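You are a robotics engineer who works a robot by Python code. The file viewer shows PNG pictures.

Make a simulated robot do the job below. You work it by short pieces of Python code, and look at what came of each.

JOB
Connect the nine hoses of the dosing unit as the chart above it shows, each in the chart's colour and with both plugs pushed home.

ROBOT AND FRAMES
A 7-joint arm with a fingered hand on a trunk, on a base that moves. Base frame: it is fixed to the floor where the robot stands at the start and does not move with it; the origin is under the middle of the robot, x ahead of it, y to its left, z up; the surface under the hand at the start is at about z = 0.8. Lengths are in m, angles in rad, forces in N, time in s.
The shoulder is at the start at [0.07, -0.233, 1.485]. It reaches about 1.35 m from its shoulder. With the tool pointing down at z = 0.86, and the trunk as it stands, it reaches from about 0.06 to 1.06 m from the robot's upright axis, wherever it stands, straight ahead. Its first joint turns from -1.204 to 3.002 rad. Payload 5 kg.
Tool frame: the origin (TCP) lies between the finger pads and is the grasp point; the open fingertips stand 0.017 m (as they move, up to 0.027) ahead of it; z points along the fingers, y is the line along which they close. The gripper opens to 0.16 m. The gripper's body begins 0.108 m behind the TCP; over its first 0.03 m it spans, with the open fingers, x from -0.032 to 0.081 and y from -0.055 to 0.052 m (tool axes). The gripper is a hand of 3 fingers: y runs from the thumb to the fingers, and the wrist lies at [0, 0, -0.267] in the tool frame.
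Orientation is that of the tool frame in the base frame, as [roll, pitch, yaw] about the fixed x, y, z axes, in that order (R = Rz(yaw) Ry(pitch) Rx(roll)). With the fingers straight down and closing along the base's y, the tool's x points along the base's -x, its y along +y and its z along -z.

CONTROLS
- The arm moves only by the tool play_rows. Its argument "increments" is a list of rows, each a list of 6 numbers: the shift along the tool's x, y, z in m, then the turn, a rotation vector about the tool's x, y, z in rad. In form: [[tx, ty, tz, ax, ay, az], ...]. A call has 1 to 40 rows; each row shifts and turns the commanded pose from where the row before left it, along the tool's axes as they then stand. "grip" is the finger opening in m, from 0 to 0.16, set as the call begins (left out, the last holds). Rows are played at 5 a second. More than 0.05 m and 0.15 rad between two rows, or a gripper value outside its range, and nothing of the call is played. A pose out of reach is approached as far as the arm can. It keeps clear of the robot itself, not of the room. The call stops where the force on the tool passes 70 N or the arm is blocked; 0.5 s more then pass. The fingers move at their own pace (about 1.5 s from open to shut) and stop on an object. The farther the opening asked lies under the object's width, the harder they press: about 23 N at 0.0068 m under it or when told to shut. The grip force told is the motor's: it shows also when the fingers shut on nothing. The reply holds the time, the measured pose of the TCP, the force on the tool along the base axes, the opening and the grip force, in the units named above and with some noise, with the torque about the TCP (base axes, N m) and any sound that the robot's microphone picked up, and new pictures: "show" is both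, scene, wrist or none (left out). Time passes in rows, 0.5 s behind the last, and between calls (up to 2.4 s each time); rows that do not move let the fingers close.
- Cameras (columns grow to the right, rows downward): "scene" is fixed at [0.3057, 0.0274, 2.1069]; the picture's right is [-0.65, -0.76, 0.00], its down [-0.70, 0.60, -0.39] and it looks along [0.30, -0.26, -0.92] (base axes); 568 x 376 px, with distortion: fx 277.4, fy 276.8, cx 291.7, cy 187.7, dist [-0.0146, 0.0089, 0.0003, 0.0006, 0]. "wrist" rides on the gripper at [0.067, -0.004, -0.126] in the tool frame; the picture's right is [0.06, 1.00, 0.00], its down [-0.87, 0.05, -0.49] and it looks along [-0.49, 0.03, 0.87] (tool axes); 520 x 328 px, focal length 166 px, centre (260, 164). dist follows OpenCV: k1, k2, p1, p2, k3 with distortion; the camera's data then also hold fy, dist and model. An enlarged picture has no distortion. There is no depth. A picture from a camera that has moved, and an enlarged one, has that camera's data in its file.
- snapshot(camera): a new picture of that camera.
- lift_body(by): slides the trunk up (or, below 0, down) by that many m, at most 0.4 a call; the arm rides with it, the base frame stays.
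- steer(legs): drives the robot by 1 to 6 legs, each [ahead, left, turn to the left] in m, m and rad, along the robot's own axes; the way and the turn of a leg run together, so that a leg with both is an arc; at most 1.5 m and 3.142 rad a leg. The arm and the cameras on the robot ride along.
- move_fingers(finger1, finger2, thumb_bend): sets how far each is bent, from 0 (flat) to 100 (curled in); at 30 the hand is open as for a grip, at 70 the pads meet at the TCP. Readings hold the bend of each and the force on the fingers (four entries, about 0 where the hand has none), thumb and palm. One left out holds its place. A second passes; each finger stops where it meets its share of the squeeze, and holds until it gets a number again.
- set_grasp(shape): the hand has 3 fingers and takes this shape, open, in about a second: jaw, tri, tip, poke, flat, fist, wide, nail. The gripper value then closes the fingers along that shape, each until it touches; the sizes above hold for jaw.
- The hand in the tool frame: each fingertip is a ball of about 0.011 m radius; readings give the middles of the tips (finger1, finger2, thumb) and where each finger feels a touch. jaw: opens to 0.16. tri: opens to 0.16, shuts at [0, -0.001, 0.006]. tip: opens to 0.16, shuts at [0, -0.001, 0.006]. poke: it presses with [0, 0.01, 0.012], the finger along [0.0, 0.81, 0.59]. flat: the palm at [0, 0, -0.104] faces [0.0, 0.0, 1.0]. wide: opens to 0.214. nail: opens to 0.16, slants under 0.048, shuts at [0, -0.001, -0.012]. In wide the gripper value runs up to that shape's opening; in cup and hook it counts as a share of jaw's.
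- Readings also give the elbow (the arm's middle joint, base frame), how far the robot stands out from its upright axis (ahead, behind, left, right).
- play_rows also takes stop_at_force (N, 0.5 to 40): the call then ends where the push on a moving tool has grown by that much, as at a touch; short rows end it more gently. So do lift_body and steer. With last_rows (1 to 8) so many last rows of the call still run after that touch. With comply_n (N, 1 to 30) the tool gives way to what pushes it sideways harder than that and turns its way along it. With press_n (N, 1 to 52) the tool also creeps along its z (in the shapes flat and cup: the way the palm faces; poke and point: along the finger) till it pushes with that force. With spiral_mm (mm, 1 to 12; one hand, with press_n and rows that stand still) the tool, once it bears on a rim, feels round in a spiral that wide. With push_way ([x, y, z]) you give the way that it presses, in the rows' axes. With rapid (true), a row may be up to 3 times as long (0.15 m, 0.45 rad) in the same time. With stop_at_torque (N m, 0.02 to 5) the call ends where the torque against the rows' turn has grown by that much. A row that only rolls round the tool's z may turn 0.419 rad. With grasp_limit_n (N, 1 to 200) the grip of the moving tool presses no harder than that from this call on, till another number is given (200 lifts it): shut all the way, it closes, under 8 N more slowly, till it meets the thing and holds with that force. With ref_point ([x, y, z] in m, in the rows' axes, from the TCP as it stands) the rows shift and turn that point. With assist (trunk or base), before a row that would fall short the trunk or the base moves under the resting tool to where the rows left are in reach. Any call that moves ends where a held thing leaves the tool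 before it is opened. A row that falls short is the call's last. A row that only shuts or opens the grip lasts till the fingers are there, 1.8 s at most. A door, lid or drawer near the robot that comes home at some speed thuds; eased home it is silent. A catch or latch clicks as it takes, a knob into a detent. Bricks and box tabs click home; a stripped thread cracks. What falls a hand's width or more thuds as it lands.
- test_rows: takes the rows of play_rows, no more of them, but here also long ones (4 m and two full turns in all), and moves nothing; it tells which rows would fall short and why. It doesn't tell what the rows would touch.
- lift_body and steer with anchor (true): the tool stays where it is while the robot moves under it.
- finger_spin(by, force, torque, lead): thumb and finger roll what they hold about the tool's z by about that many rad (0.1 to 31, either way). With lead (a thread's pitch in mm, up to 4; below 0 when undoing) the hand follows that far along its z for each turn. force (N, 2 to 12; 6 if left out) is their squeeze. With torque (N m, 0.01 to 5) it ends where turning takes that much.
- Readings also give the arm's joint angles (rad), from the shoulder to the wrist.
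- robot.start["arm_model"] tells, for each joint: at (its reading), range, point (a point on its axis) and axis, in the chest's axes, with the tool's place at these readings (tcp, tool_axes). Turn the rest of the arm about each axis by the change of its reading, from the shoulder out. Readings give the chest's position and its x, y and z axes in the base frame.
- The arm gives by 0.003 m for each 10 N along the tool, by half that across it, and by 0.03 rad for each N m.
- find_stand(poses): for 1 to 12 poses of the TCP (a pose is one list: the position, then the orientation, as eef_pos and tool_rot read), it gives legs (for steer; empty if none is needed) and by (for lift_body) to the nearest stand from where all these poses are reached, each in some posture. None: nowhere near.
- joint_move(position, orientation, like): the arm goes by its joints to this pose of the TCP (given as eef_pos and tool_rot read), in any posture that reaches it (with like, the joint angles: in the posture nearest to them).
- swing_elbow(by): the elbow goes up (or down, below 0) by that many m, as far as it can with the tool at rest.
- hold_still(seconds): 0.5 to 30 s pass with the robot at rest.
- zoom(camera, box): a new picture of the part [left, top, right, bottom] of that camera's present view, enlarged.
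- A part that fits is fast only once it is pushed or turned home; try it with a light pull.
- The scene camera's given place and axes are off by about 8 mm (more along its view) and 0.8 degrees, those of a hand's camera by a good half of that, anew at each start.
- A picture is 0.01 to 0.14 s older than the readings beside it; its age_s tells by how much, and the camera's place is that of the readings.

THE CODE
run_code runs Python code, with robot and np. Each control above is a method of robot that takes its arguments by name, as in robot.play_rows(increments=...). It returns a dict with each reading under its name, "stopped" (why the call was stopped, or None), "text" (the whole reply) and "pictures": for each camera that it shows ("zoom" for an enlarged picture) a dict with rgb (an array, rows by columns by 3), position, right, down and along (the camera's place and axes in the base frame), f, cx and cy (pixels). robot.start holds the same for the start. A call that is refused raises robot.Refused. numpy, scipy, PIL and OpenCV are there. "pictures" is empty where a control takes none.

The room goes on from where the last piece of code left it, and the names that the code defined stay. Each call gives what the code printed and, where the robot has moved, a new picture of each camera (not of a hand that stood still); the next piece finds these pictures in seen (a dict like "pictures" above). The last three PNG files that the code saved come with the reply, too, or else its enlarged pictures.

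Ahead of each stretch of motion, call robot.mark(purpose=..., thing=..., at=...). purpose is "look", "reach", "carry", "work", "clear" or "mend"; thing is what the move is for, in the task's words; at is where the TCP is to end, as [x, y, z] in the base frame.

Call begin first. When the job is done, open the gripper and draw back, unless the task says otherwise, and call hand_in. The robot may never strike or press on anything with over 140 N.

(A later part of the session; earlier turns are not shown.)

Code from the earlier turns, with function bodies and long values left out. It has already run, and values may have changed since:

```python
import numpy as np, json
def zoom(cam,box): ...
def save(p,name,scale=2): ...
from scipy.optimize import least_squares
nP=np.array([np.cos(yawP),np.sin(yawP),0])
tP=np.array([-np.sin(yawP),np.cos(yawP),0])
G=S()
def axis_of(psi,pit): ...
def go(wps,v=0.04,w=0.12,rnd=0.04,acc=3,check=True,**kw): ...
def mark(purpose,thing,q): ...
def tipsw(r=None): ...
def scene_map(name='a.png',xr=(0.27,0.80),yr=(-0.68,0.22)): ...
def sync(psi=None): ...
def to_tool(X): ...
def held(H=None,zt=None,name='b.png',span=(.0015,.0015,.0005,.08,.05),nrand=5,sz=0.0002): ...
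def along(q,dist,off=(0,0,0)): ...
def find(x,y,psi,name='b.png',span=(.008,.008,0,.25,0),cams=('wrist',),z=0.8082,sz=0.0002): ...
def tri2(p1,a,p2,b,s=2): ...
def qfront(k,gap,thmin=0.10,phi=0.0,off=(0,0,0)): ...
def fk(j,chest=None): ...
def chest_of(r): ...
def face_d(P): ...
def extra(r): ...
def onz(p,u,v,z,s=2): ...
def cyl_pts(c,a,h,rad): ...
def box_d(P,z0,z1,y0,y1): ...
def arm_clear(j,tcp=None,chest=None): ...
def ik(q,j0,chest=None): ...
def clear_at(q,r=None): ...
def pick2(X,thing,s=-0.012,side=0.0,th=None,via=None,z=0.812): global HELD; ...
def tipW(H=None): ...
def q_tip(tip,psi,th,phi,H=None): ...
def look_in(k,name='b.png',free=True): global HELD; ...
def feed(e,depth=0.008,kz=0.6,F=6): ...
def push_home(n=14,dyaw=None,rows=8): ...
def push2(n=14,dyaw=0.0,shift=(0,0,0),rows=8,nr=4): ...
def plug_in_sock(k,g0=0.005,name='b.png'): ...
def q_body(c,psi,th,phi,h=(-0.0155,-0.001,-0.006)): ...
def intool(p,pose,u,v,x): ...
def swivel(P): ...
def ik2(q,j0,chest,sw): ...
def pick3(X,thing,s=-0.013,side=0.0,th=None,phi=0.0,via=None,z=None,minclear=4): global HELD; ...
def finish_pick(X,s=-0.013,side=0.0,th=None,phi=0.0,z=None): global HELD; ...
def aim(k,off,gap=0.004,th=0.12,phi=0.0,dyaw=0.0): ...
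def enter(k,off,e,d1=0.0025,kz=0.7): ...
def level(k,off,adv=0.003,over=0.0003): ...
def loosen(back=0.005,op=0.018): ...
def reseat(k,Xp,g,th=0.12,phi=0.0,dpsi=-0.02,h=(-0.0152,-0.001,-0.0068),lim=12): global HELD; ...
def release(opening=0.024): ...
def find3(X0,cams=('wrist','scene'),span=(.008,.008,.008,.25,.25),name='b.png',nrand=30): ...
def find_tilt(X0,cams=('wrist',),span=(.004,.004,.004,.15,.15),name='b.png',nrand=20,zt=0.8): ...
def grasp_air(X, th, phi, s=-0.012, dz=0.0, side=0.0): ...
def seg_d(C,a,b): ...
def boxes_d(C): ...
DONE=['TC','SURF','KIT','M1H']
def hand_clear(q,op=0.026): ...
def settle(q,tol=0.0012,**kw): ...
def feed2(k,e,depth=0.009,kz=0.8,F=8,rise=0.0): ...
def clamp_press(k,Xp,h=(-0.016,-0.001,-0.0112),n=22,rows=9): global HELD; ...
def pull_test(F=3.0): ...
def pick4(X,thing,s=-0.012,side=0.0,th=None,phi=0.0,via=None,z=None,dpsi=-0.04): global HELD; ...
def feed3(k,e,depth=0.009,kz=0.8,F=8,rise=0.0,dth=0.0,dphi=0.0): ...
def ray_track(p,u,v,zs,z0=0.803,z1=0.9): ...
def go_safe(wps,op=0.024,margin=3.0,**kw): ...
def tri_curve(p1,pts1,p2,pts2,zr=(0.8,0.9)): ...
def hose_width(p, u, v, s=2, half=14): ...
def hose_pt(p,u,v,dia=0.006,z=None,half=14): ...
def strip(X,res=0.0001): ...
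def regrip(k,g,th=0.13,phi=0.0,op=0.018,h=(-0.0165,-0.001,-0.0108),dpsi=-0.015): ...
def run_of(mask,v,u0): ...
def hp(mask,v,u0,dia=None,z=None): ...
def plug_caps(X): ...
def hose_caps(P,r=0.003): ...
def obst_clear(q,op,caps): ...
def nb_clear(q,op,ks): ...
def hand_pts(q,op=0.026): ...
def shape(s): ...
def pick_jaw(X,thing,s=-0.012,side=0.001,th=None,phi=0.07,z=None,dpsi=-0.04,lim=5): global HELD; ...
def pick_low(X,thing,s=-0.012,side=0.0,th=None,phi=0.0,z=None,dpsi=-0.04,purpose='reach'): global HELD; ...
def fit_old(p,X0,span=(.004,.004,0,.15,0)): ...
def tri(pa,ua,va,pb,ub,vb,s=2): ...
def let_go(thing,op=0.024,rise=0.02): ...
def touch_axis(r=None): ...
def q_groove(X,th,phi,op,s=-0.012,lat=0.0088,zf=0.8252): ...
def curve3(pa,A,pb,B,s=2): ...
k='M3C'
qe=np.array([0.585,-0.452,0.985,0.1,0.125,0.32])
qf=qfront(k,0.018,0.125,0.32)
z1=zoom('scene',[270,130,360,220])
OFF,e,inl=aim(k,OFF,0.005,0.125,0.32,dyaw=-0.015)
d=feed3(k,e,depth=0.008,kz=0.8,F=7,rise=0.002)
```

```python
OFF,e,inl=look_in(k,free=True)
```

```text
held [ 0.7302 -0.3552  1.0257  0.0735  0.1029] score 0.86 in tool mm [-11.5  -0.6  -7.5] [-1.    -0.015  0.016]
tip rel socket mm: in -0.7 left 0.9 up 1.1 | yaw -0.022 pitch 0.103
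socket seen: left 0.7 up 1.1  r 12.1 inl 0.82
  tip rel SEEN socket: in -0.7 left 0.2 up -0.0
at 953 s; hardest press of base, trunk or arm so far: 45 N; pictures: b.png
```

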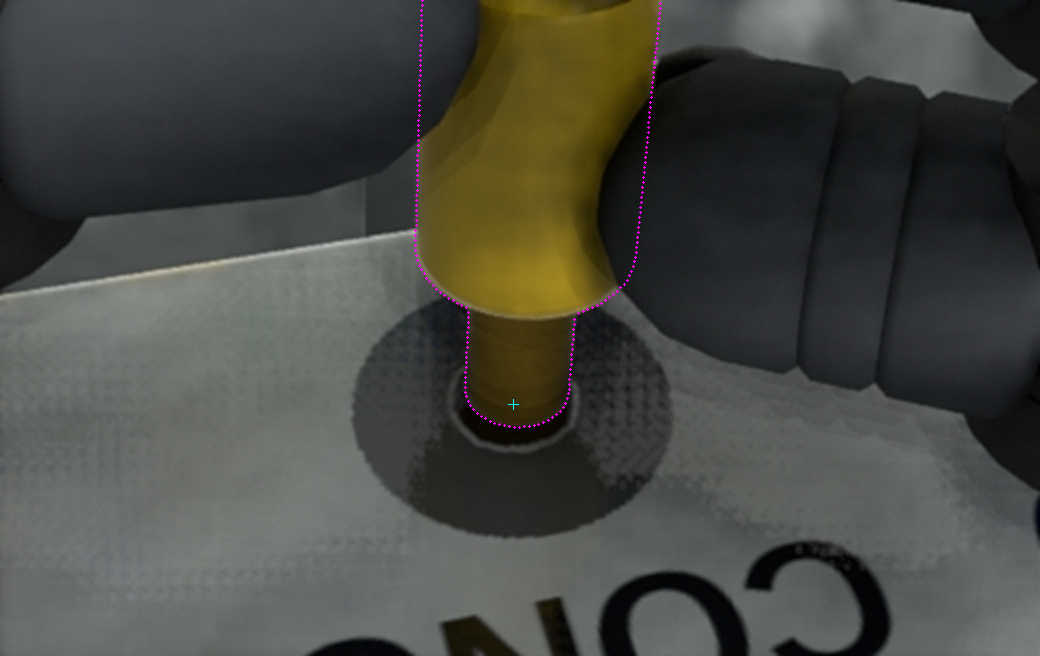

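```python
sync(); q=along(G.q,-0.001,(0,-0.0002,0.0016)); settle(q,tol=0.0005)
OFF,e,inl=look_in(k,free=True)
```

```text
settled, off [-0.9 -1.2 -0.2]
held [ 0.7283 -0.3566  1.0268  0.0798  0.087 ] score 0.83 in tool mm [-11.5  -0.6  -7.2] [-0.999 -0.015  0.033]
tip rel socket mm: in -2.6 left -0.1 up 1.8 | yaw -0.015 pitch 0.087
socket seen: left 0.2 up 0.8  r 12.1 inl 0.86
  tip rel SEEN socket: in -2.6 left -0.3 up 1.0
at 955 s; hardest press of base, trunk or arm so far: 45 N; pictures: scene, wrist, b.png
```

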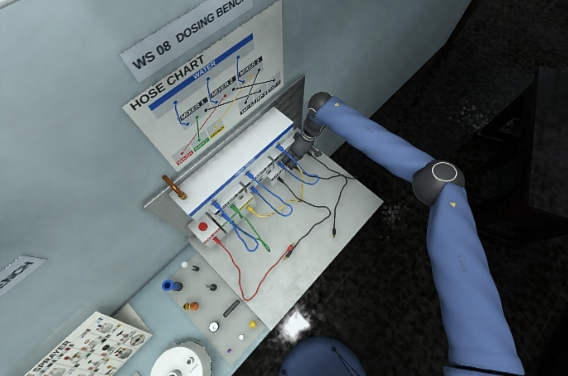

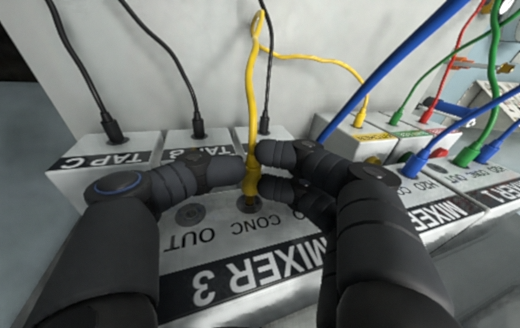

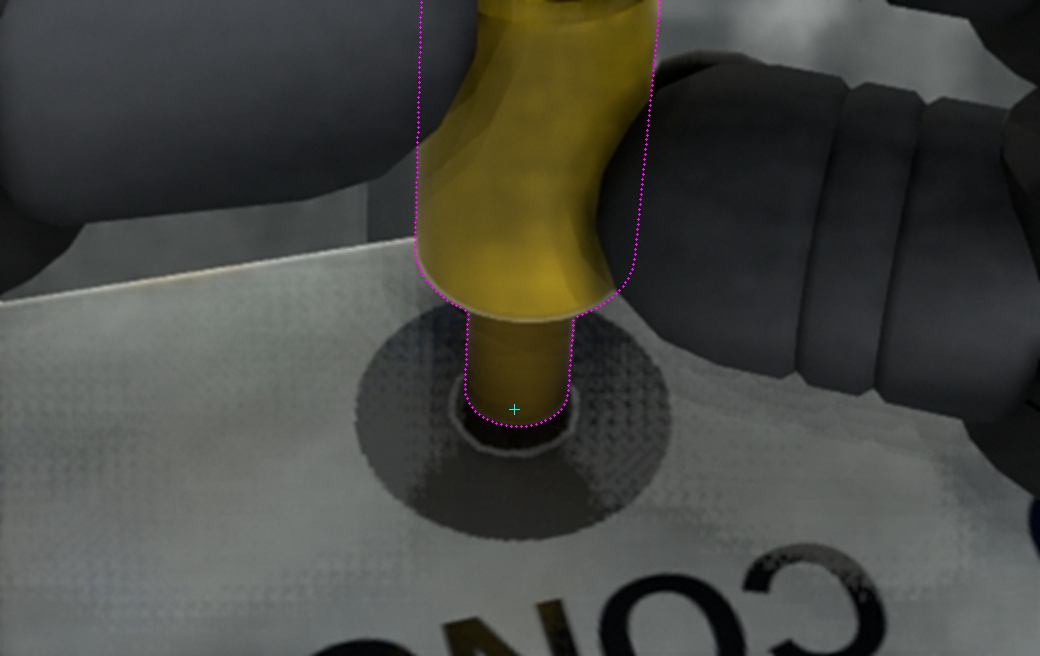

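```python
d=feed3(k,e,depth=0.008,kz=-0.3,F=7,rise=0.001)
Xp,g=plug_in_sock(k,max(0.002,0.014-d)); touch_axis()
```

```text
t 956.3 pos [0.7246, -0.3538, 1.0187] F [0.2, -0.1, 1.3] open 0.0064 ff 13.1 stop stopped in row 6: the force on the tool changed by as much as was asked; the commanded pose now lies on the row's line, as far along as the tool got j [1.401, 0.829, -1.62, 0.915, -1.236, 0.328, 0.003]
   pinch [ 0.7235 -0.3577  1.03    0.1224  0.1296  0.3191] off mm [0. 0. 0.] rot mrad [0. 0. 0.]
  F [0.2, -0.1, 1.3] forces [2.8, 5.2, 10.1] ff 13.1 tips [[0.016, 0.0109, -0.0117], [-0.0143, 0.0153, -0.0126], [0.0, -0.0156, -0.0133]] 
  world [[0.7065, -0.3486, 1.0312], [0.7358, -0.3423, 1.0371], [0.7252, -0.3728, 1.0263]] touch [[0.7108, -0.3536, 1.0264], [0.738, -0.3488, 1.0312], [0.7249, -0.3643, 1.0262]] t 956.3
fed: tip in 4.9 left 0.9 up 0.6
M3C gap 8.5 mm yaw -0.024 pitch 0.075 score 0.92 in tool [-11.9  -0.7  -6.8] [-0.999 -0.026  0.042]
touch (in,up) mm [(-46.0, -1.3), (-18.4, 3.5), (-32.9, -1.5)]
at 956 s; hardest press of base, trunk or arm so far: 45 N; pictures: scene, wrist, b.png
```

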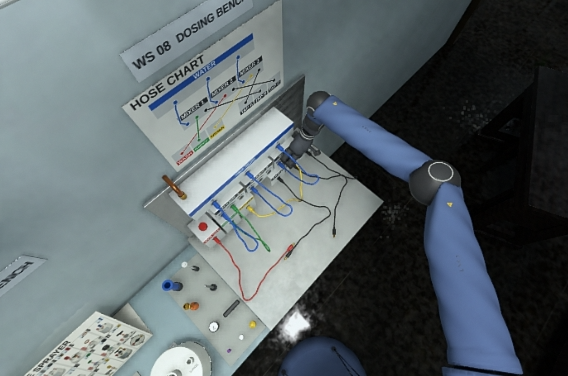

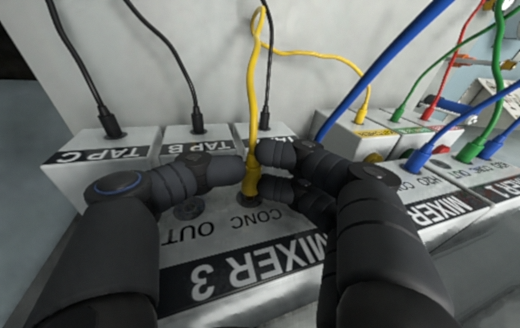

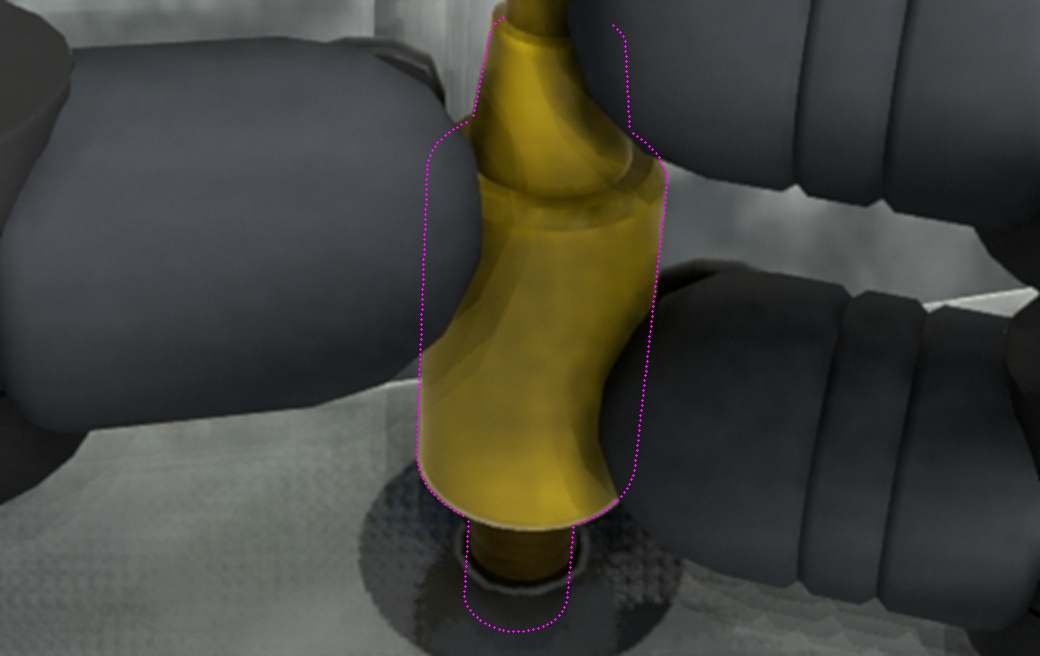

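```python
sync(); print({a:float(b) for a,b in {**clear_at(G.q),**hand_clear(G.q,0.007)}.items() if b<40})
HELD=to_tool(Xp); r=push2(7,shift=(0,0,0.0015),rows=6)
Xp,g=plug_in_sock(k,0.005); touch_axis()
```

```text
{'j6': 17.0, 'l7': 12.7, 'unit': 7.7, 'plug M3H': 8.8}
press went in 1.4 left -1.1 up 0.7 | stop: None [-4.46, -0.4, -0.5] [0.01, -0.05, -0.06] [ 0.725 -0.358  1.03   0.123  0.127  0.318]
  F [-4.5, -0.9, 0.4] forces [3.3, 4.6, 10.5] ff 13.4 tips [[0.016, 0.0109, -0.0117], [-0.015, 0.0136, -0.0116], [0.0, -0.0156, -0.0133]] 
  world [[0.7089, -0.3478, 1.0313], [0.7392, -0.3427, 1.0358], [0.7276, -0.372, 1.0264]] touch [[0.7146, -0.3522, 1.0255], [0.7411, -0.3479, 1.031], [0.7277, -0.3622, 1.025]] t 957.6
M3C gap 7.1 mm yaw -0.016 pitch 0.053 score 0.87 in tool [-11.9  -0.8  -6.4] [-0.998 -0.025  0.063]
touch (in,up) mm [(-43.2, -1.6), (-16.4, 3.9), (-31.1, -2.0)]
at 958 s; hardest press of base, trunk or arm so far: 45 N; pictures: scene, wrist, b.png
```

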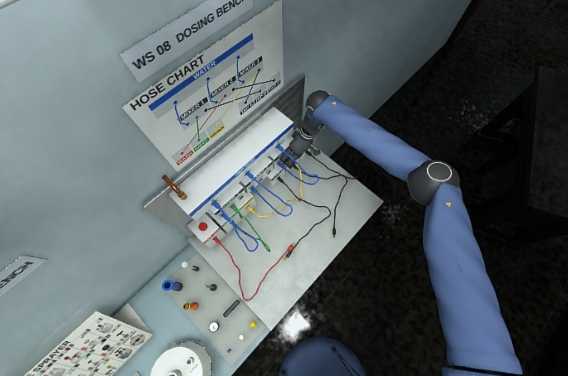

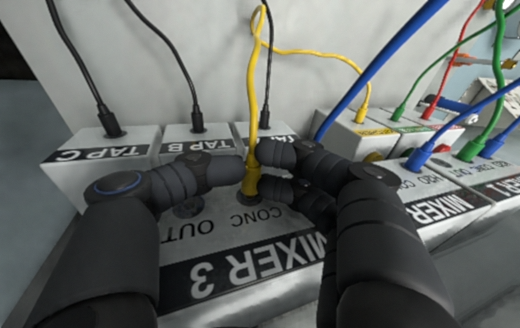

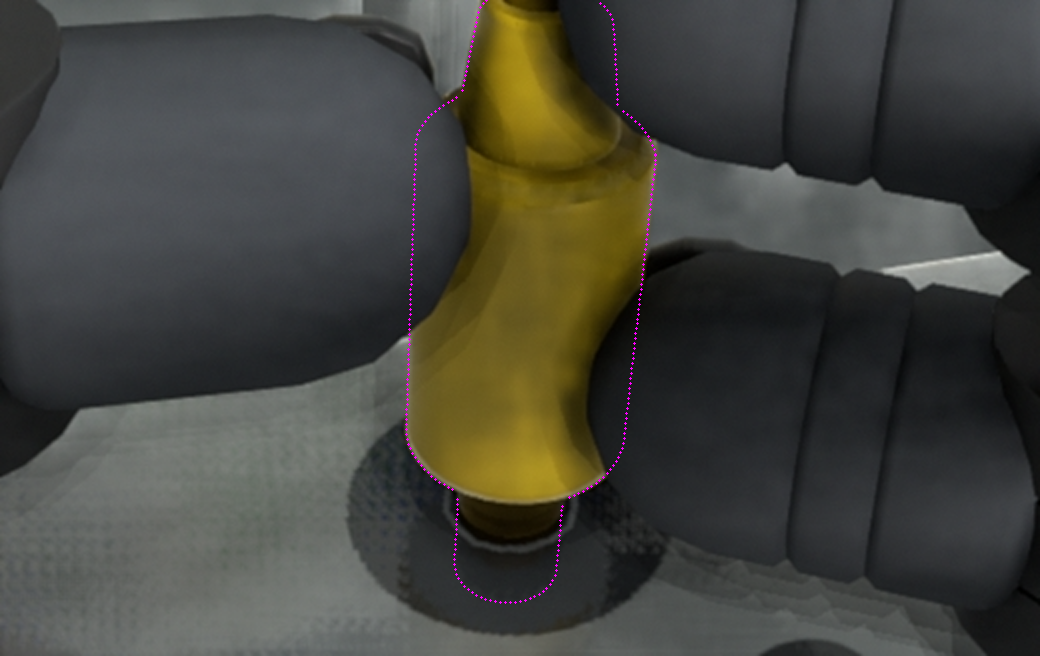

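```python
Xp,g=regrip(k,g,th=0.145,phi=0.34,dpsi=-0.045,h=(-0.0165,-0.001,-0.0098))
```

```text
regrip [ 0.7211 -0.3558  1.0275  0.0502  0.145   0.34  ] room at home {'j6': 17.6, 'l7': 12.6, 'unit': 1.7, 'plug M3H': 7.2}
t 960.0 pos [0.7242, -0.3501, 1.0152] F [0.0, 0.0, -0.2] open 0.018 ff 0.0 stop None j [1.372, 0.867, -1.571, 0.974, -1.196, 0.302, 0.096]
   pinch [ 0.7226 -0.3541  1.0264  0.053   0.1506  0.339 ] off mm [ 3.1  1.9 -1.1] rot mrad [-0.7 -5.4  0.9]
M3C gap 7.0 mm yaw -0.032 pitch 0.085 score 0.93 in tool [-15.2  -1.3  -8.2] [-0.997  0.039  0.074]
at 960 s; hardest press of base, trunk or arm so far: 45 N; pictures: scene, wrist, b.png
```

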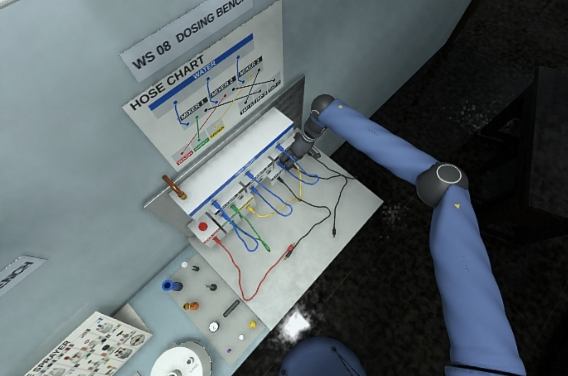

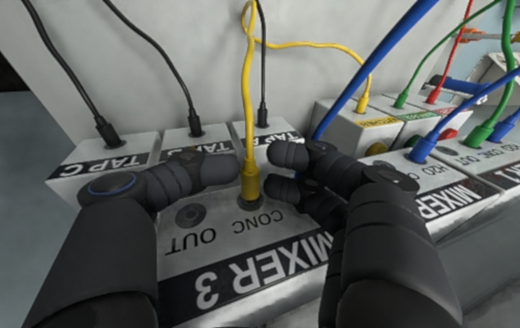

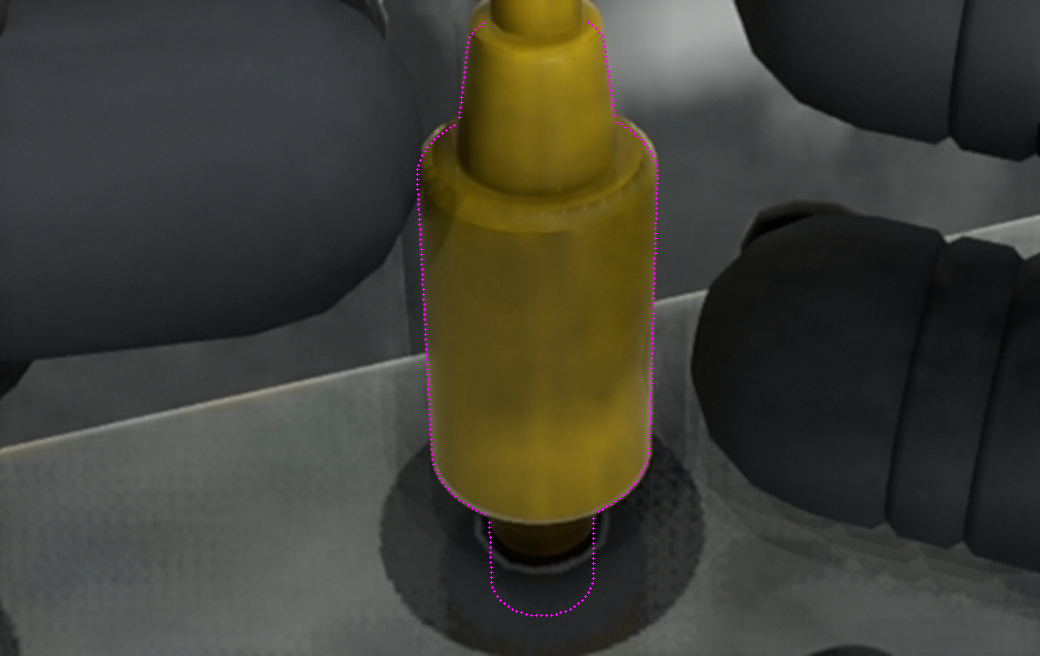

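```python
snap,g=clamp_press(k,Xp); print(snap,g)
```

```text
adjust [ 0.  -0.   2.6]
  F [-0.9, -1.2, 0.6] forces [2.8, 8.4, 17.5] ff 20.3 tips [[0.0151, 0.007, -0.0118], [-0.0145, 0.0152, -0.0132], [-0.0002, -0.0166, -0.014]] 
  world [[0.7059, -0.348, 1.0243], [0.7346, -0.3408, 1.0325], [0.7219, -0.371, 1.0206]] touch [[0.7132, -0.3521, 1.0229], [0.7367, -0.348, 1.029], [0.7256, -0.3625, 1.0218]] t 962.0
press went in 1.8 left -1.4 up -1.6 | stop: None [-19.74, -0.78, 1.87] [0.0, -0.26, -0.12] [ 0.723 -0.356  1.024  0.051  0.152  0.341]
  F [-22.0, -2.9, 3.4] forces [8.1, 11.3, 23.0] ff 19.6 tips [[0.0151, 0.0056, -0.0124], [-0.0145, 0.0152, -0.0132], [-0.0002, -0.0166, -0.014]] 
  world [[0.7085, -0.3504, 1.0248], [0.7372, -0.3417, 1.0331], [0.7245, -0.3719, 1.0211]] touch [[0.7148, -0.3531, 1.0242], [0.7394, -0.3481, 1.0293], [0.7267, -0.3639, 1.0221]] t 964.3
M3C gap 7.5 mm yaw 0.006 pitch 0.091 score 0.96 in tool [-14.6  -0.5 -11.6] [-0.994  0.078  0.083]
False 0.007547789467353376
at 964 s; hardest press of base, trunk or arm so far: 45 N; pictures: scene, wrist, b.png
```

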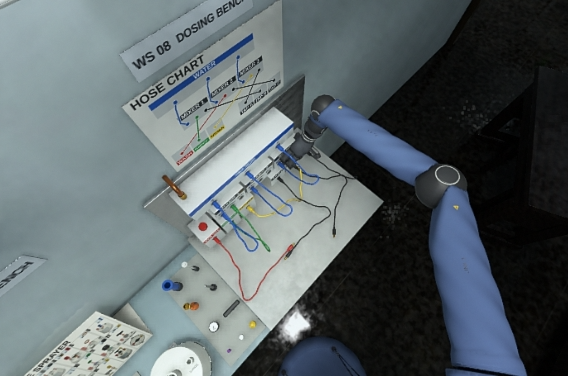

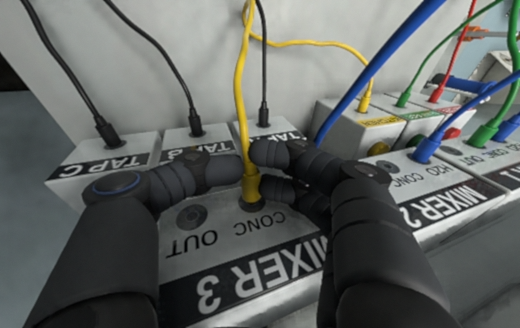

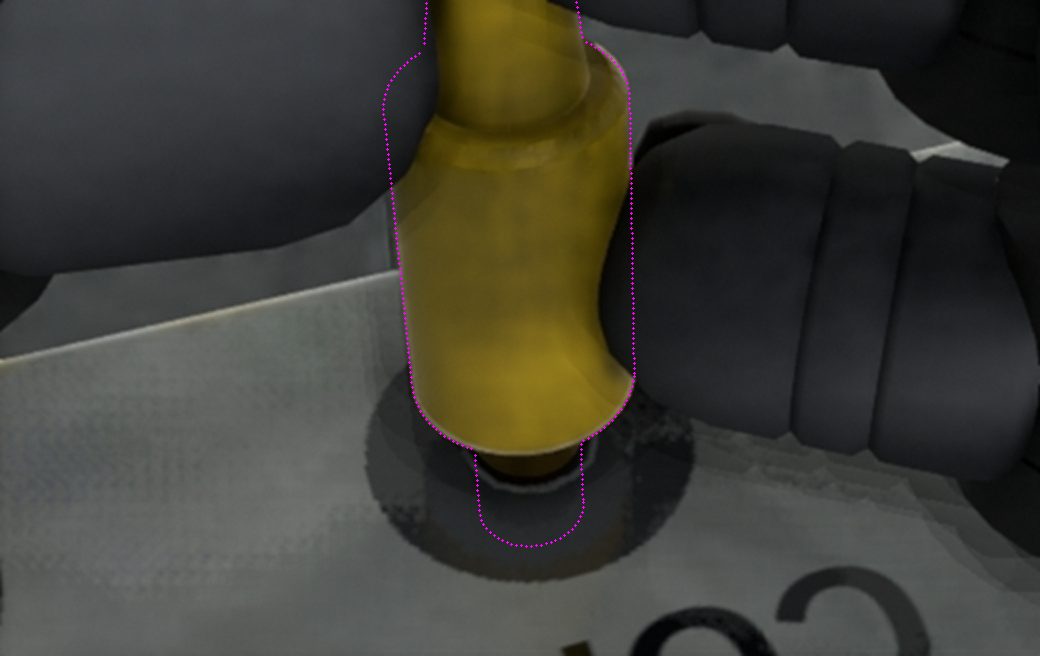

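```python
def push3(n=14,dyaw=0.0,dpit=0.0,shift=(0,0,0),rows=8,nr=4):
    sync(); p,R=G.p,G.R
    w=R.T@(np.array([0,0,dyaw])-tP*dpit)/nr; t=R.T@np.array(shift)/nr
    inc=[[*map(float,t),*map(float,w)]]*nr+[[0,0,0,0,0,0]]*(rows-nr)
    r=robot.play_rows(increments=inc,press_n=n,push_way=[float(v) for v in R.T@nP],ref_point=[float(v) for v in HELD[0]]); G.last=r; sync(); d=G.p-p
    print('press went in %.1f left %.1f up %.1f'%(d@nP*1000,d@tP*1000,d[2]*1000),'| stop:',r['stopped'],r.get('mean force'),r.get('moment'),G.q.round(3)); extra(r); tipsw(); return r
r=push3(12,dyaw=-0.025,dpit=-0.025,shift=(0,-0.0003,0.0025),rows=7)
Xp,g=plug_in_sock(k,0.005); touch_axis()
```

```text
press went in -0.4 left -0.9 up 2.9 | stop: None [-9.37, -1.17, -1.0] [0.02, -0.06, -0.04] [ 0.723 -0.356  1.027  0.015  0.121  0.342]
  F [-9.7, -0.7, -1.2] forces [5.3, 9.4, 19.1] ff 20.0 tips [[0.0151, 0.0056, -0.0124], [-0.0153, 0.0146, -0.0114], [-0.0002, -0.0166, -0.014]] 
  world [[0.7102, -0.35, 1.0267], [0.7404, -0.3421, 1.0323], [0.7255, -0.3719, 1.0226]] touch [[0.7179, -0.3531, 1.0257], [0.7414, -0.3495, 1.0294], [0.7291, -0.3641, 1.023]] t 965.9
M3C gap 6.3 mm yaw 0.002 pitch 0.048 score 0.91 in tool [-15.7  -0.5  -9.9] [-0.99   0.093  0.102]
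touch (in,up) mm [(-42.0, -1.1), (-18.2, 2.6), (-31.9, -3.8)]
at 966 s; hardest press of base, trunk or arm so far: 45 N; pictures: scene, wrist, b.png
```

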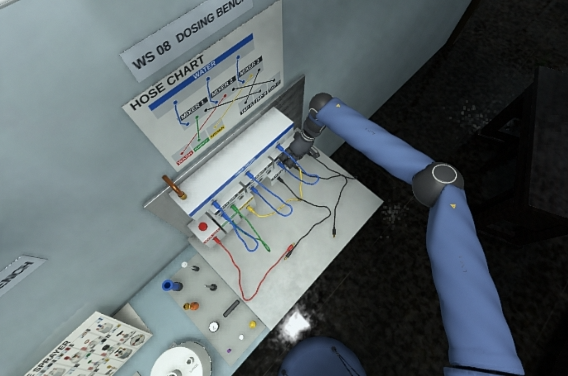

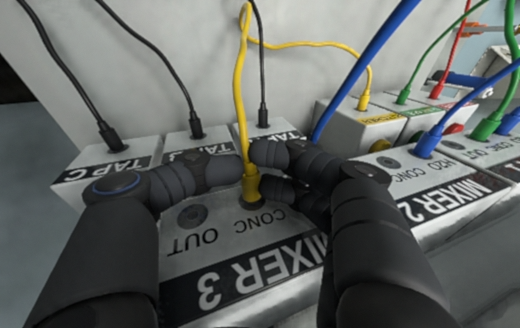

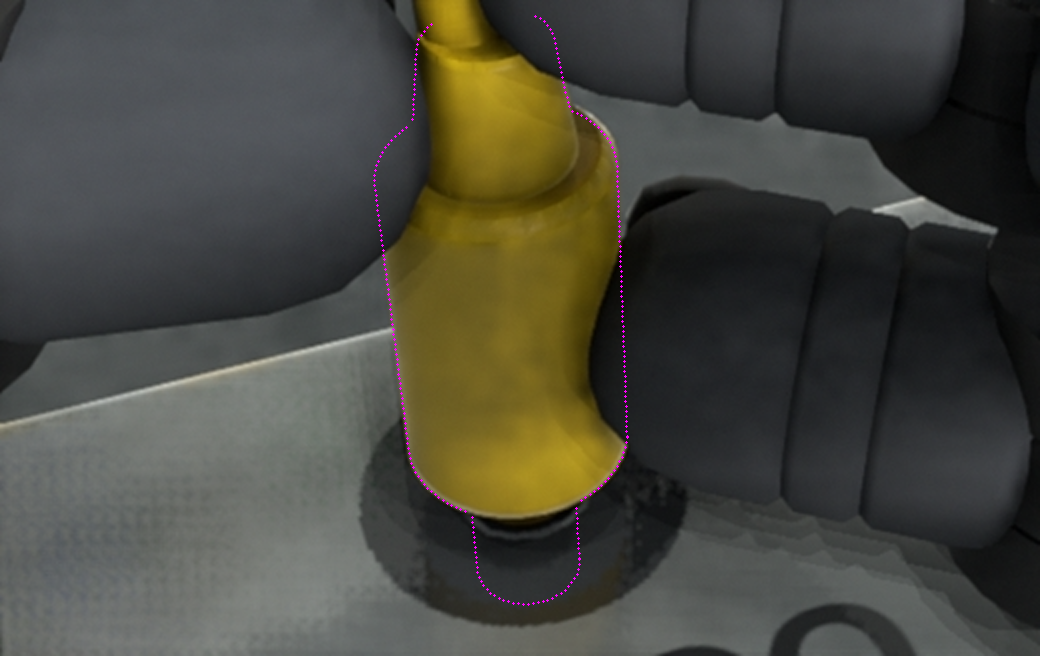

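```python
r=push3(23,rows=7)
Xp,g=plug_in_sock(k,0.001); touch_axis()
```

```text
press went in 6.8 left 0.9 up 1.1 | stop: None [-15.57, -1.51, -0.38] [0.05, -0.27, -0.1] [ 0.729 -0.355  1.028  0.013  0.121  0.343]
   >> ['heard: snap']
  F [-22.6, -2.2, 0.7] forces [8.8, 11.3, 23.2] ff 19.5 tips [[0.0151, 0.0056, -0.0124], [-0.0153, 0.0146, -0.0114], [-0.0002, -0.0166, -0.014]] 
  world [[0.7151, -0.3499, 1.0277], [0.7453, -0.342, 1.0332], [0.7304, -0.3718, 1.0235]] touch [[0.7211, -0.3527, 1.0272], [0.7461, -0.3477, 1.0308], [0.7336, -0.3636, 1.0251]] t 967.5
M3C gap -0.4 mm yaw -0.002 pitch 0.024 score 0.94 in tool [-15.6  -0.5  -9.6] [-0.989  0.084  0.124]
touch (in,up) mm [(-36.8, 0.7), (-11.5, 4.3), (-25.4, -1.5)]
at 967 s; hardest press of base, trunk or arm so far: 45 N; pictures: scene, wrist, b.png
```

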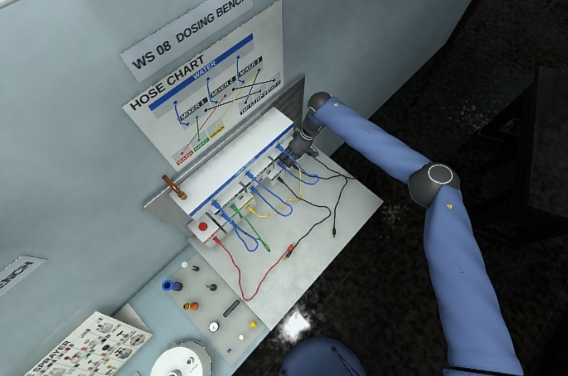

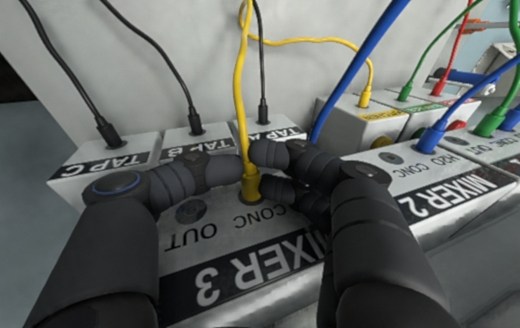

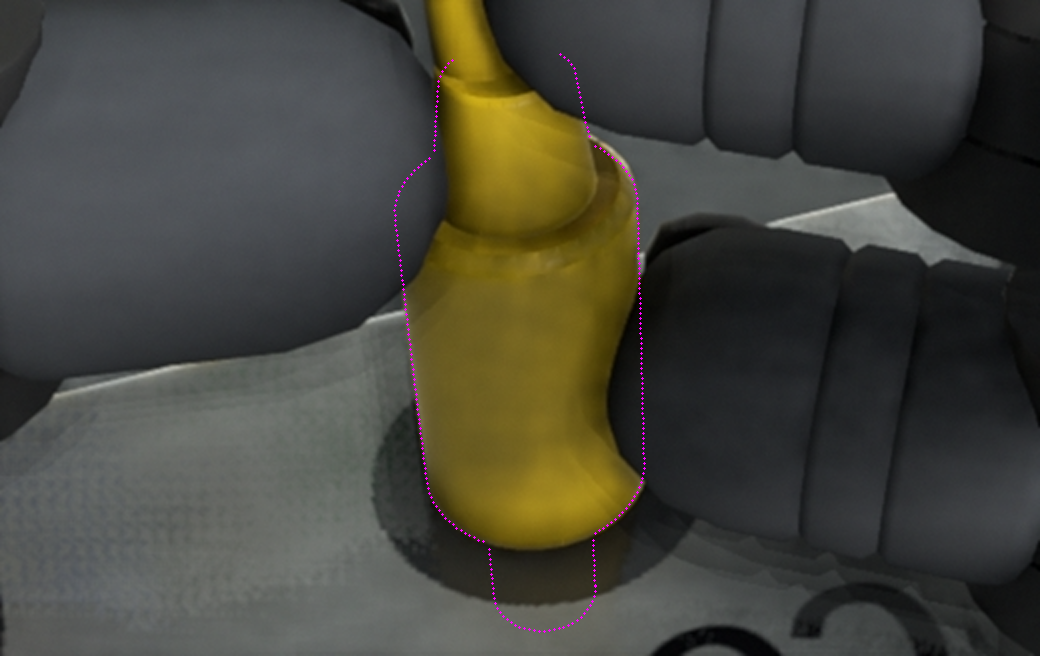

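```python
pull_test(5.0); Xp,g=plug_in_sock(k,0.0)
DONE.append(k); sync(); q0=G.q.copy(); up=-G.R[:,2]
qe=np.array([0.68,-0.45,1.075,0.05,0.13,0.3]); mark('clear','yellow hose plug in MIXER 3 CONC',qe); release(0.02)
r=go([along(q0,-0.004,up*0.012),along(q0,-0.012,up*0.036),qe],v=0.018,rnd=0.015,acc=2,check=False); extra(r)
tv=scene_map('a.png')
```

```text
pull: hand moved 2.5 mm, pull 1.4 N [ 1.66 -2.73 -0.47]
M3C gap 0.6 mm yaw -0.021 pitch 0.059 score 0.92 in tool [-17.   -1.   -8.9] [-0.994  0.074  0.083]
t 972.6 pos [0.6815, -0.4456, 1.0617] F [0.6, -0.4, -0.4] open 0.0203 ff 0.1 stop None j [1.431, 0.965, -1.574, 0.97, -1.3, 0.3, -0.007]
   pinch [ 0.6801 -0.4492  1.0731  0.0426  0.1309  0.3011] off mm [ 0.1  0.8 -1.9] rot mrad [ 1.2 -0.8 -7.6]
at 973 s; hardest press of base, trunk or arm so far: 45 N; pictures: scene, wrist, b.png, a.png
```

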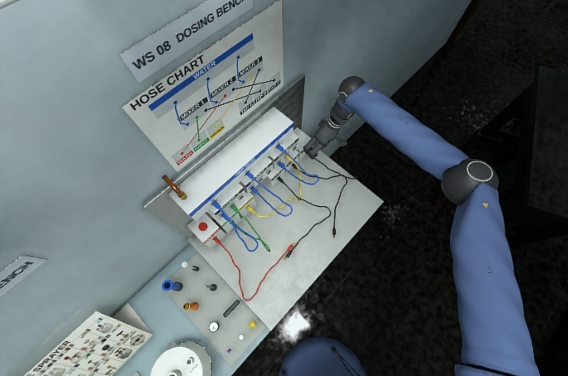

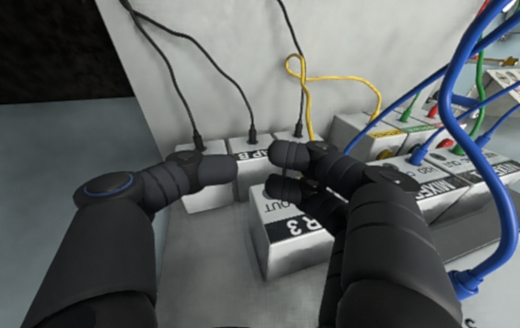

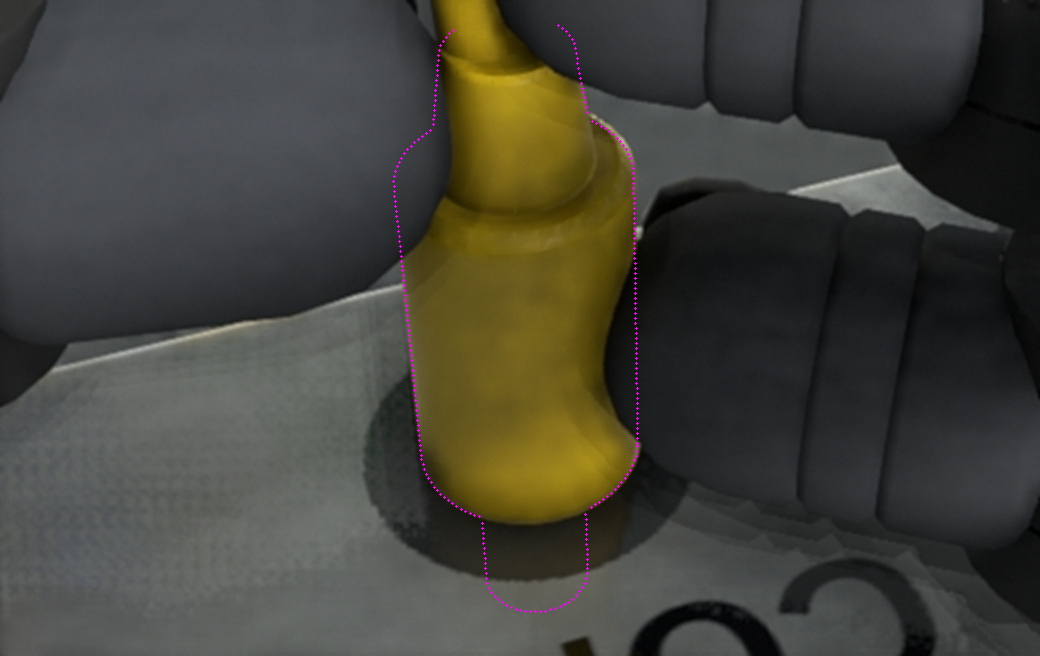

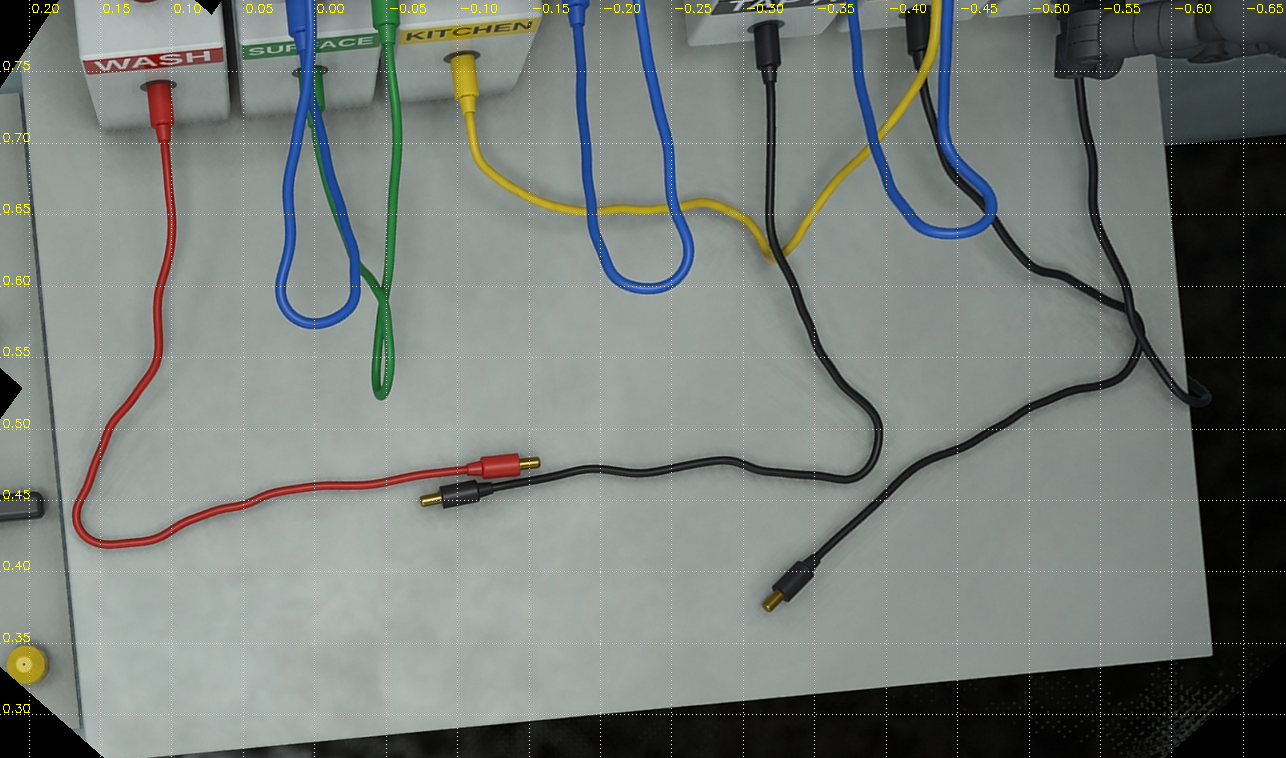

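```python
XK,s=find(0.455,-0.10,1.75,name='c.png',cams=('scene',),span=(.005,.006,0,.1,0)); XK[4]=0
XRd,s=find(0.474,-0.13,-1.48,name='b.png',cams=('scene',),span=(.005,.006,0,.1,0)); XRd[4]=0
def red_caps(X):
    a=axis_of(X[3],0); c=X[:3]; return plug_caps(X)+hose_caps([c-a*0.022,c-a*0.05+[0,0,-0.002],c-a*0.09+[0,0,-0.005]])
def q_thumb(X,th,phi,op,s,lat,zt):
    psi=X[3]; a=axis_of(X[3],0); u=np.array([-a[1],a[0],0])
    def f(x):
        C,rr=hand_pts(np.r_[x,psi,th,phi],op); t=C[0]-X[:3]
        return [t@u-lat,C[0][2]-zt,t@a-s]
    return np.r_[least_squares(f,X[:3]).x,psi,th,phi]
for s_ in (-0.004,-0.008,-0.012):
  for phi in (-0.15,-0.25):
    for lat in (-0.013,-0.016):
        for zt in np.arange(0.83,0.81,-0.0005):
            q=q_thumb(XK,0.087,phi,0.014,s_,lat,zt); c1,t=obst_clear(q,0.014,red_caps(XRd)); c2,_=obst_clear(q,0.014,plug_caps(XK))
            if min(c1,c2,t)<0: break
        print(s_,phi,lat,'thumb z %.4f red %.1f own %.1f table %.1f'%(zt,c1*1000,c2*1000,t*1000))
```

```text
plug [ 0.4542 -0.1011  0.8082  1.7645 -0.0232] score 0.94
plug [ 0.4725 -0.1299  0.8082 -1.5444  0.0118] score 0.51
-0.004 -0.15 -0.013 thumb z 0.8230 red -0.2 own -0.3 table 4.5
-0.004 -0.15 -0.016 thumb z 0.8230 red -0.4 own 1.8 table 4.5
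-0.004 -0.25 -0.013 thumb z 0.8230 red -0.2 own -0.3 table 0.8
-0.004 -0.25 -0.016 thumb z 0.8230 red -0.4 own 1.8 table 0.8
-0.008 -0.15 -0.013 thumb z 0.8240 red -0.5 own 0.5 table 5.5
-0.008 -0.15 -0.016 thumb z 0.8245 red -0.2 own 2.8 table 6.0
-0.008 -0.25 -0.013 thumb z 0.8240 red -0.5 own 0.5 table 1.8
-0.008 -0.25 -0.016 thumb z 0.8245 red -0.2 own 2.7 table 2.3
-0.012 -0.15 -0.013 thumb z 0.8245 red -0.4 own 1.1 table 6.0
-0.012 -0.15 -0.016 thumb z 0.8245 red -0.5 own 3.0 table 6.0
-0.012 -0.25 -0.013 thumb z 0.8245 red -0.4 own 1.1 table 2.3
-0.012 -0.25 -0.016 thumb z 0.8245 red -0.5 own 2.7 table 2.3
at 973 s; hardest press of base, trunk or arm so far: 45 N; pictures: c.png, b.png
```

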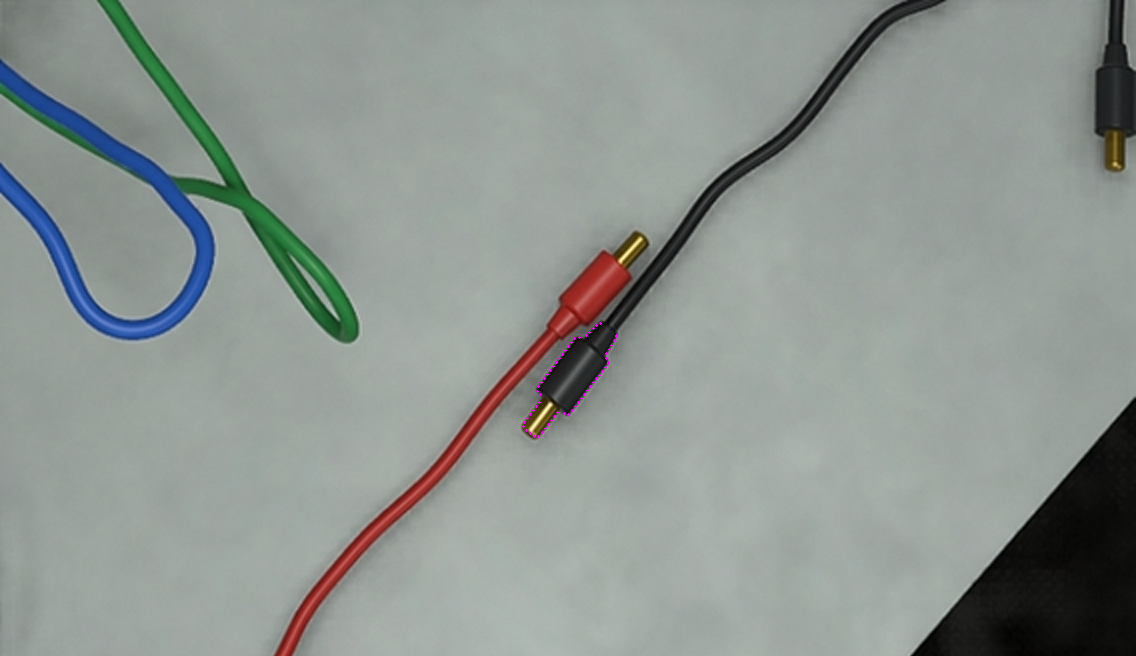

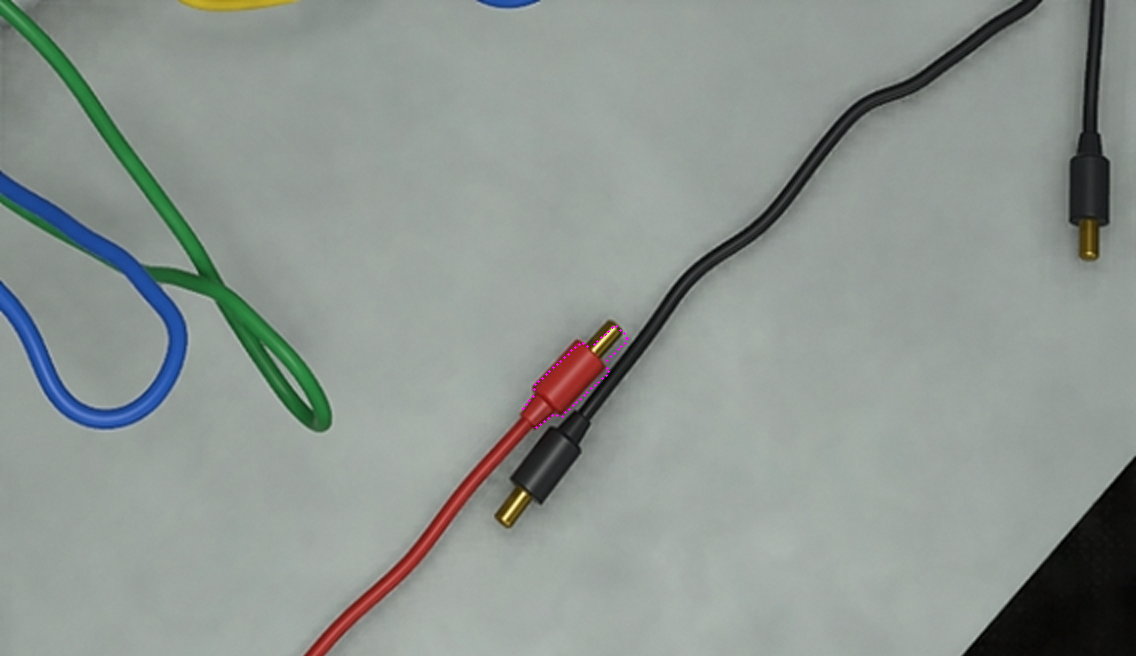

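```python
gq=q_thumb(XK,0.087,-0.22,0.014,-0.008,-0.015,0.822); print(gq.round(3)); sync(); mark('reach','black hose plug (TAP A hose)',gq)
r=go_safe([[0.53,-0.47,1.05,0.4,0.1,0.15],[0.41,-0.33,0.97,1.2,0.09,-0.05],[0.43,-0.16,0.88,1.7,0.087,-0.2],gq+[0,0,0.03,0,0,0]],op=0.02,v=0.034,w=0.13,rnd=0.07,grip=0.014)
XK,s=find(XK[0],XK[1],XK[3],span=(.005,.005,0,.1,0)); XK[4]=0; tipsw()
```

```text
[ 0.452 -0.11   0.818  1.765  0.087 -0.22 ]
least room unit 72.3 at row 0 of 20
t 977.6 pos [0.4542, -0.1084, 0.8329] F [0.9, 0.4, -0.2] open 0.0137 ff 0.1 stop None j [1.187, 0.96, -1.829, 1.868, -0.824, -0.428, -1.04]
   pinch [ 0.4518 -0.1099  0.8446  1.7718  0.081  -0.2209] off mm [-0.5 -0.3 -3.3] rot mrad [-5.6 -2.   6. ]
plug [ 0.4561 -0.0989  0.8082  1.7733  0.0486] score 0.80
  F [0.9, 0.4, -0.2] forces [0.0, 0.0, 0.1] ff 0.1 tips [[0.015, 0.0182, -0.0106], [-0.0151, 0.0176, -0.0112], [0.0004, -0.0191, -0.013]] 
  world [[0.4379, -0.1278, 0.838], [0.4319, -0.0985, 0.8411], [0.47, -0.1067, 0.8497]] touch [] t 977.6
at 978 s; hardest press of base, trunk or arm so far: 45 N; pictures: scene, wrist, b.png
```

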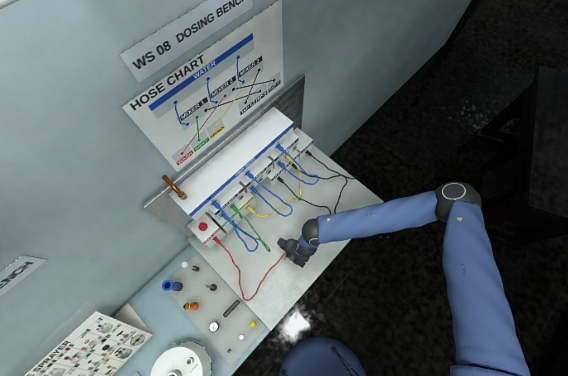

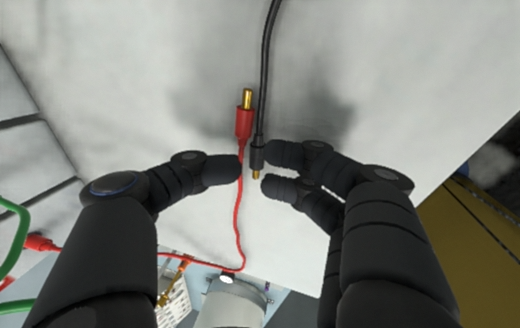

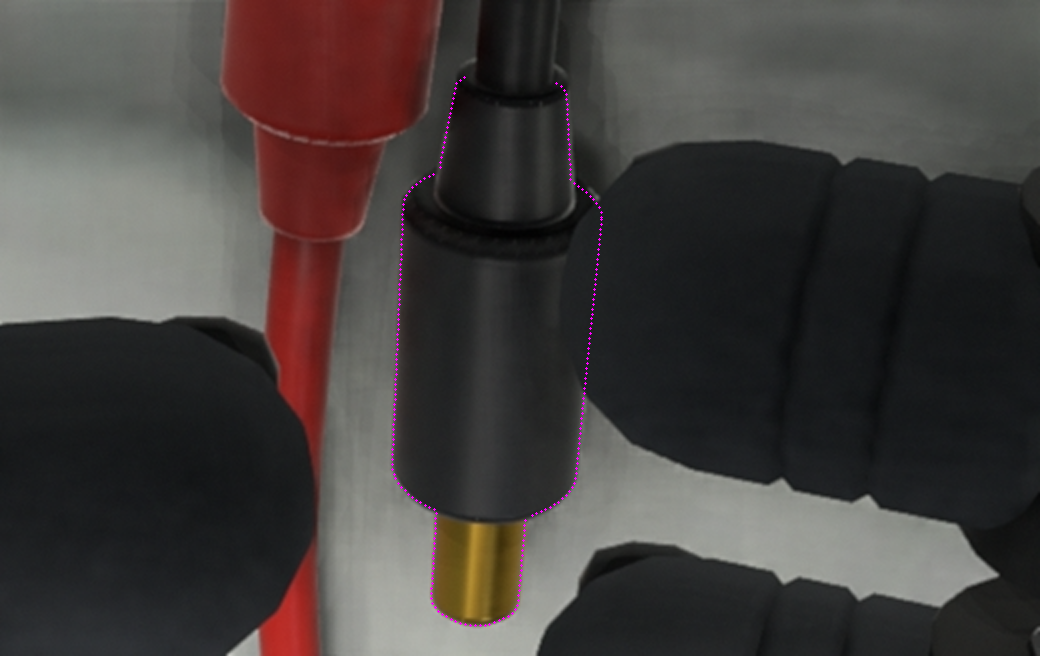

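```python
gq=q_thumb(XK,0.087,-0.2,0.0137,-0.007,-0.0155,0.821); sync()
r=go([gq+[0,0,0.011,0,0,0]],v=0.012,acc=2,check=False); sync()
r=go([gq+[0,0,0.004,0,0,0],gq+[0,0,-0.007,0,0,0]],v=0.005,w=0.06,acc=1,rnd=0.002,stop_at_force=2.5,check=False); extra(r); tipsw()
print((to_tool(XK)[0]*1000).round(1))
r=robot.play_rows(increments=[[0]*6],grip=0.0,grasp_limit_n=5,press_n=2); G.last=r; tipsw(); extra(r)
HELD=to_tool(XK); H,sc=held(HELD,span=(.003,.003,.001,.25,.05),nrand=10,sz=0.001); sync()
```

```text
t 978.6 pos [0.4557, -0.1042, 0.8133] F [0.3, 0.3, 0.4] open 0.0137 ff 0.0 stop None j [1.171, 0.934, -1.845, 1.831, -0.803, -0.419, -1.049]
   pinch [ 0.4535 -0.1057  0.825   1.7693  0.0848 -0.2049] off mm [-1.   0.6 -3.2] rot mrad [-1.2 -5.2 -4.5]
t 979.9 pos [0.4578, -0.1038, 0.8082] F [-0.3, 0.5, 0.1] open 0.0138 ff 0.0 stop stopped in row 4: the force on the tool changed by as much as was asked; the commanded pose now lies on the row's line, as far along as the tool got j [1.166, 0.923, -1.843, 1.817, -0.808, -0.417, -1.049]
   pinch [ 0.4557 -0.1052  0.8199  1.7706  0.0806 -0.199 ] off mm [0. 0. 0.] rot mrad [0. 0. 0.]
  F [-0.3, 0.5, 0.1] forces [0.0, 0.0, 0.7] ff 0.0 tips [[0.015, 0.0182, -0.0106], [-0.0151, 0.0176, -0.0112], [0.0004, -0.0191, -0.013]] 
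  world [[0.4416, -0.1232, 0.8138], [0.4357, -0.0938, 0.8169], [0.4739, -0.102, 0.8246]] touch [None, None, [0.4733, -0.1076, 0.8122]] t 979.9
[-5.1  1.2  0.8]
  F [-0.6, -0.6, 0.6] forces [2.3, 2.8, 5.4] ff 5.7 tips [[0.0148, 0.0147, -0.0111], [-0.0152, 0.0137, -0.0115], [0.0, -0.0166, -0.0125]] 
  world [[0.445, -0.1224, 0.8151], [0.4395, -0.093, 0.818], [0.4716, -0.102, 0.8238]] touch [[0.4525, -0.1133, 0.807], [0.4485, -0.0964, 0.8084], [0.4655, -0.0994, 0.8117]] t 980.8
held [ 0.4585 -0.0999  0.8092  1.7564  0.022 ] score 0.87 in tool mm [-3.8 -1.   0.2] [-0.998 -0.02   0.061]
at 981 s; hardest press of base, trunk or arm so far: 45 N; pictures: scene, wrist, b.png
```

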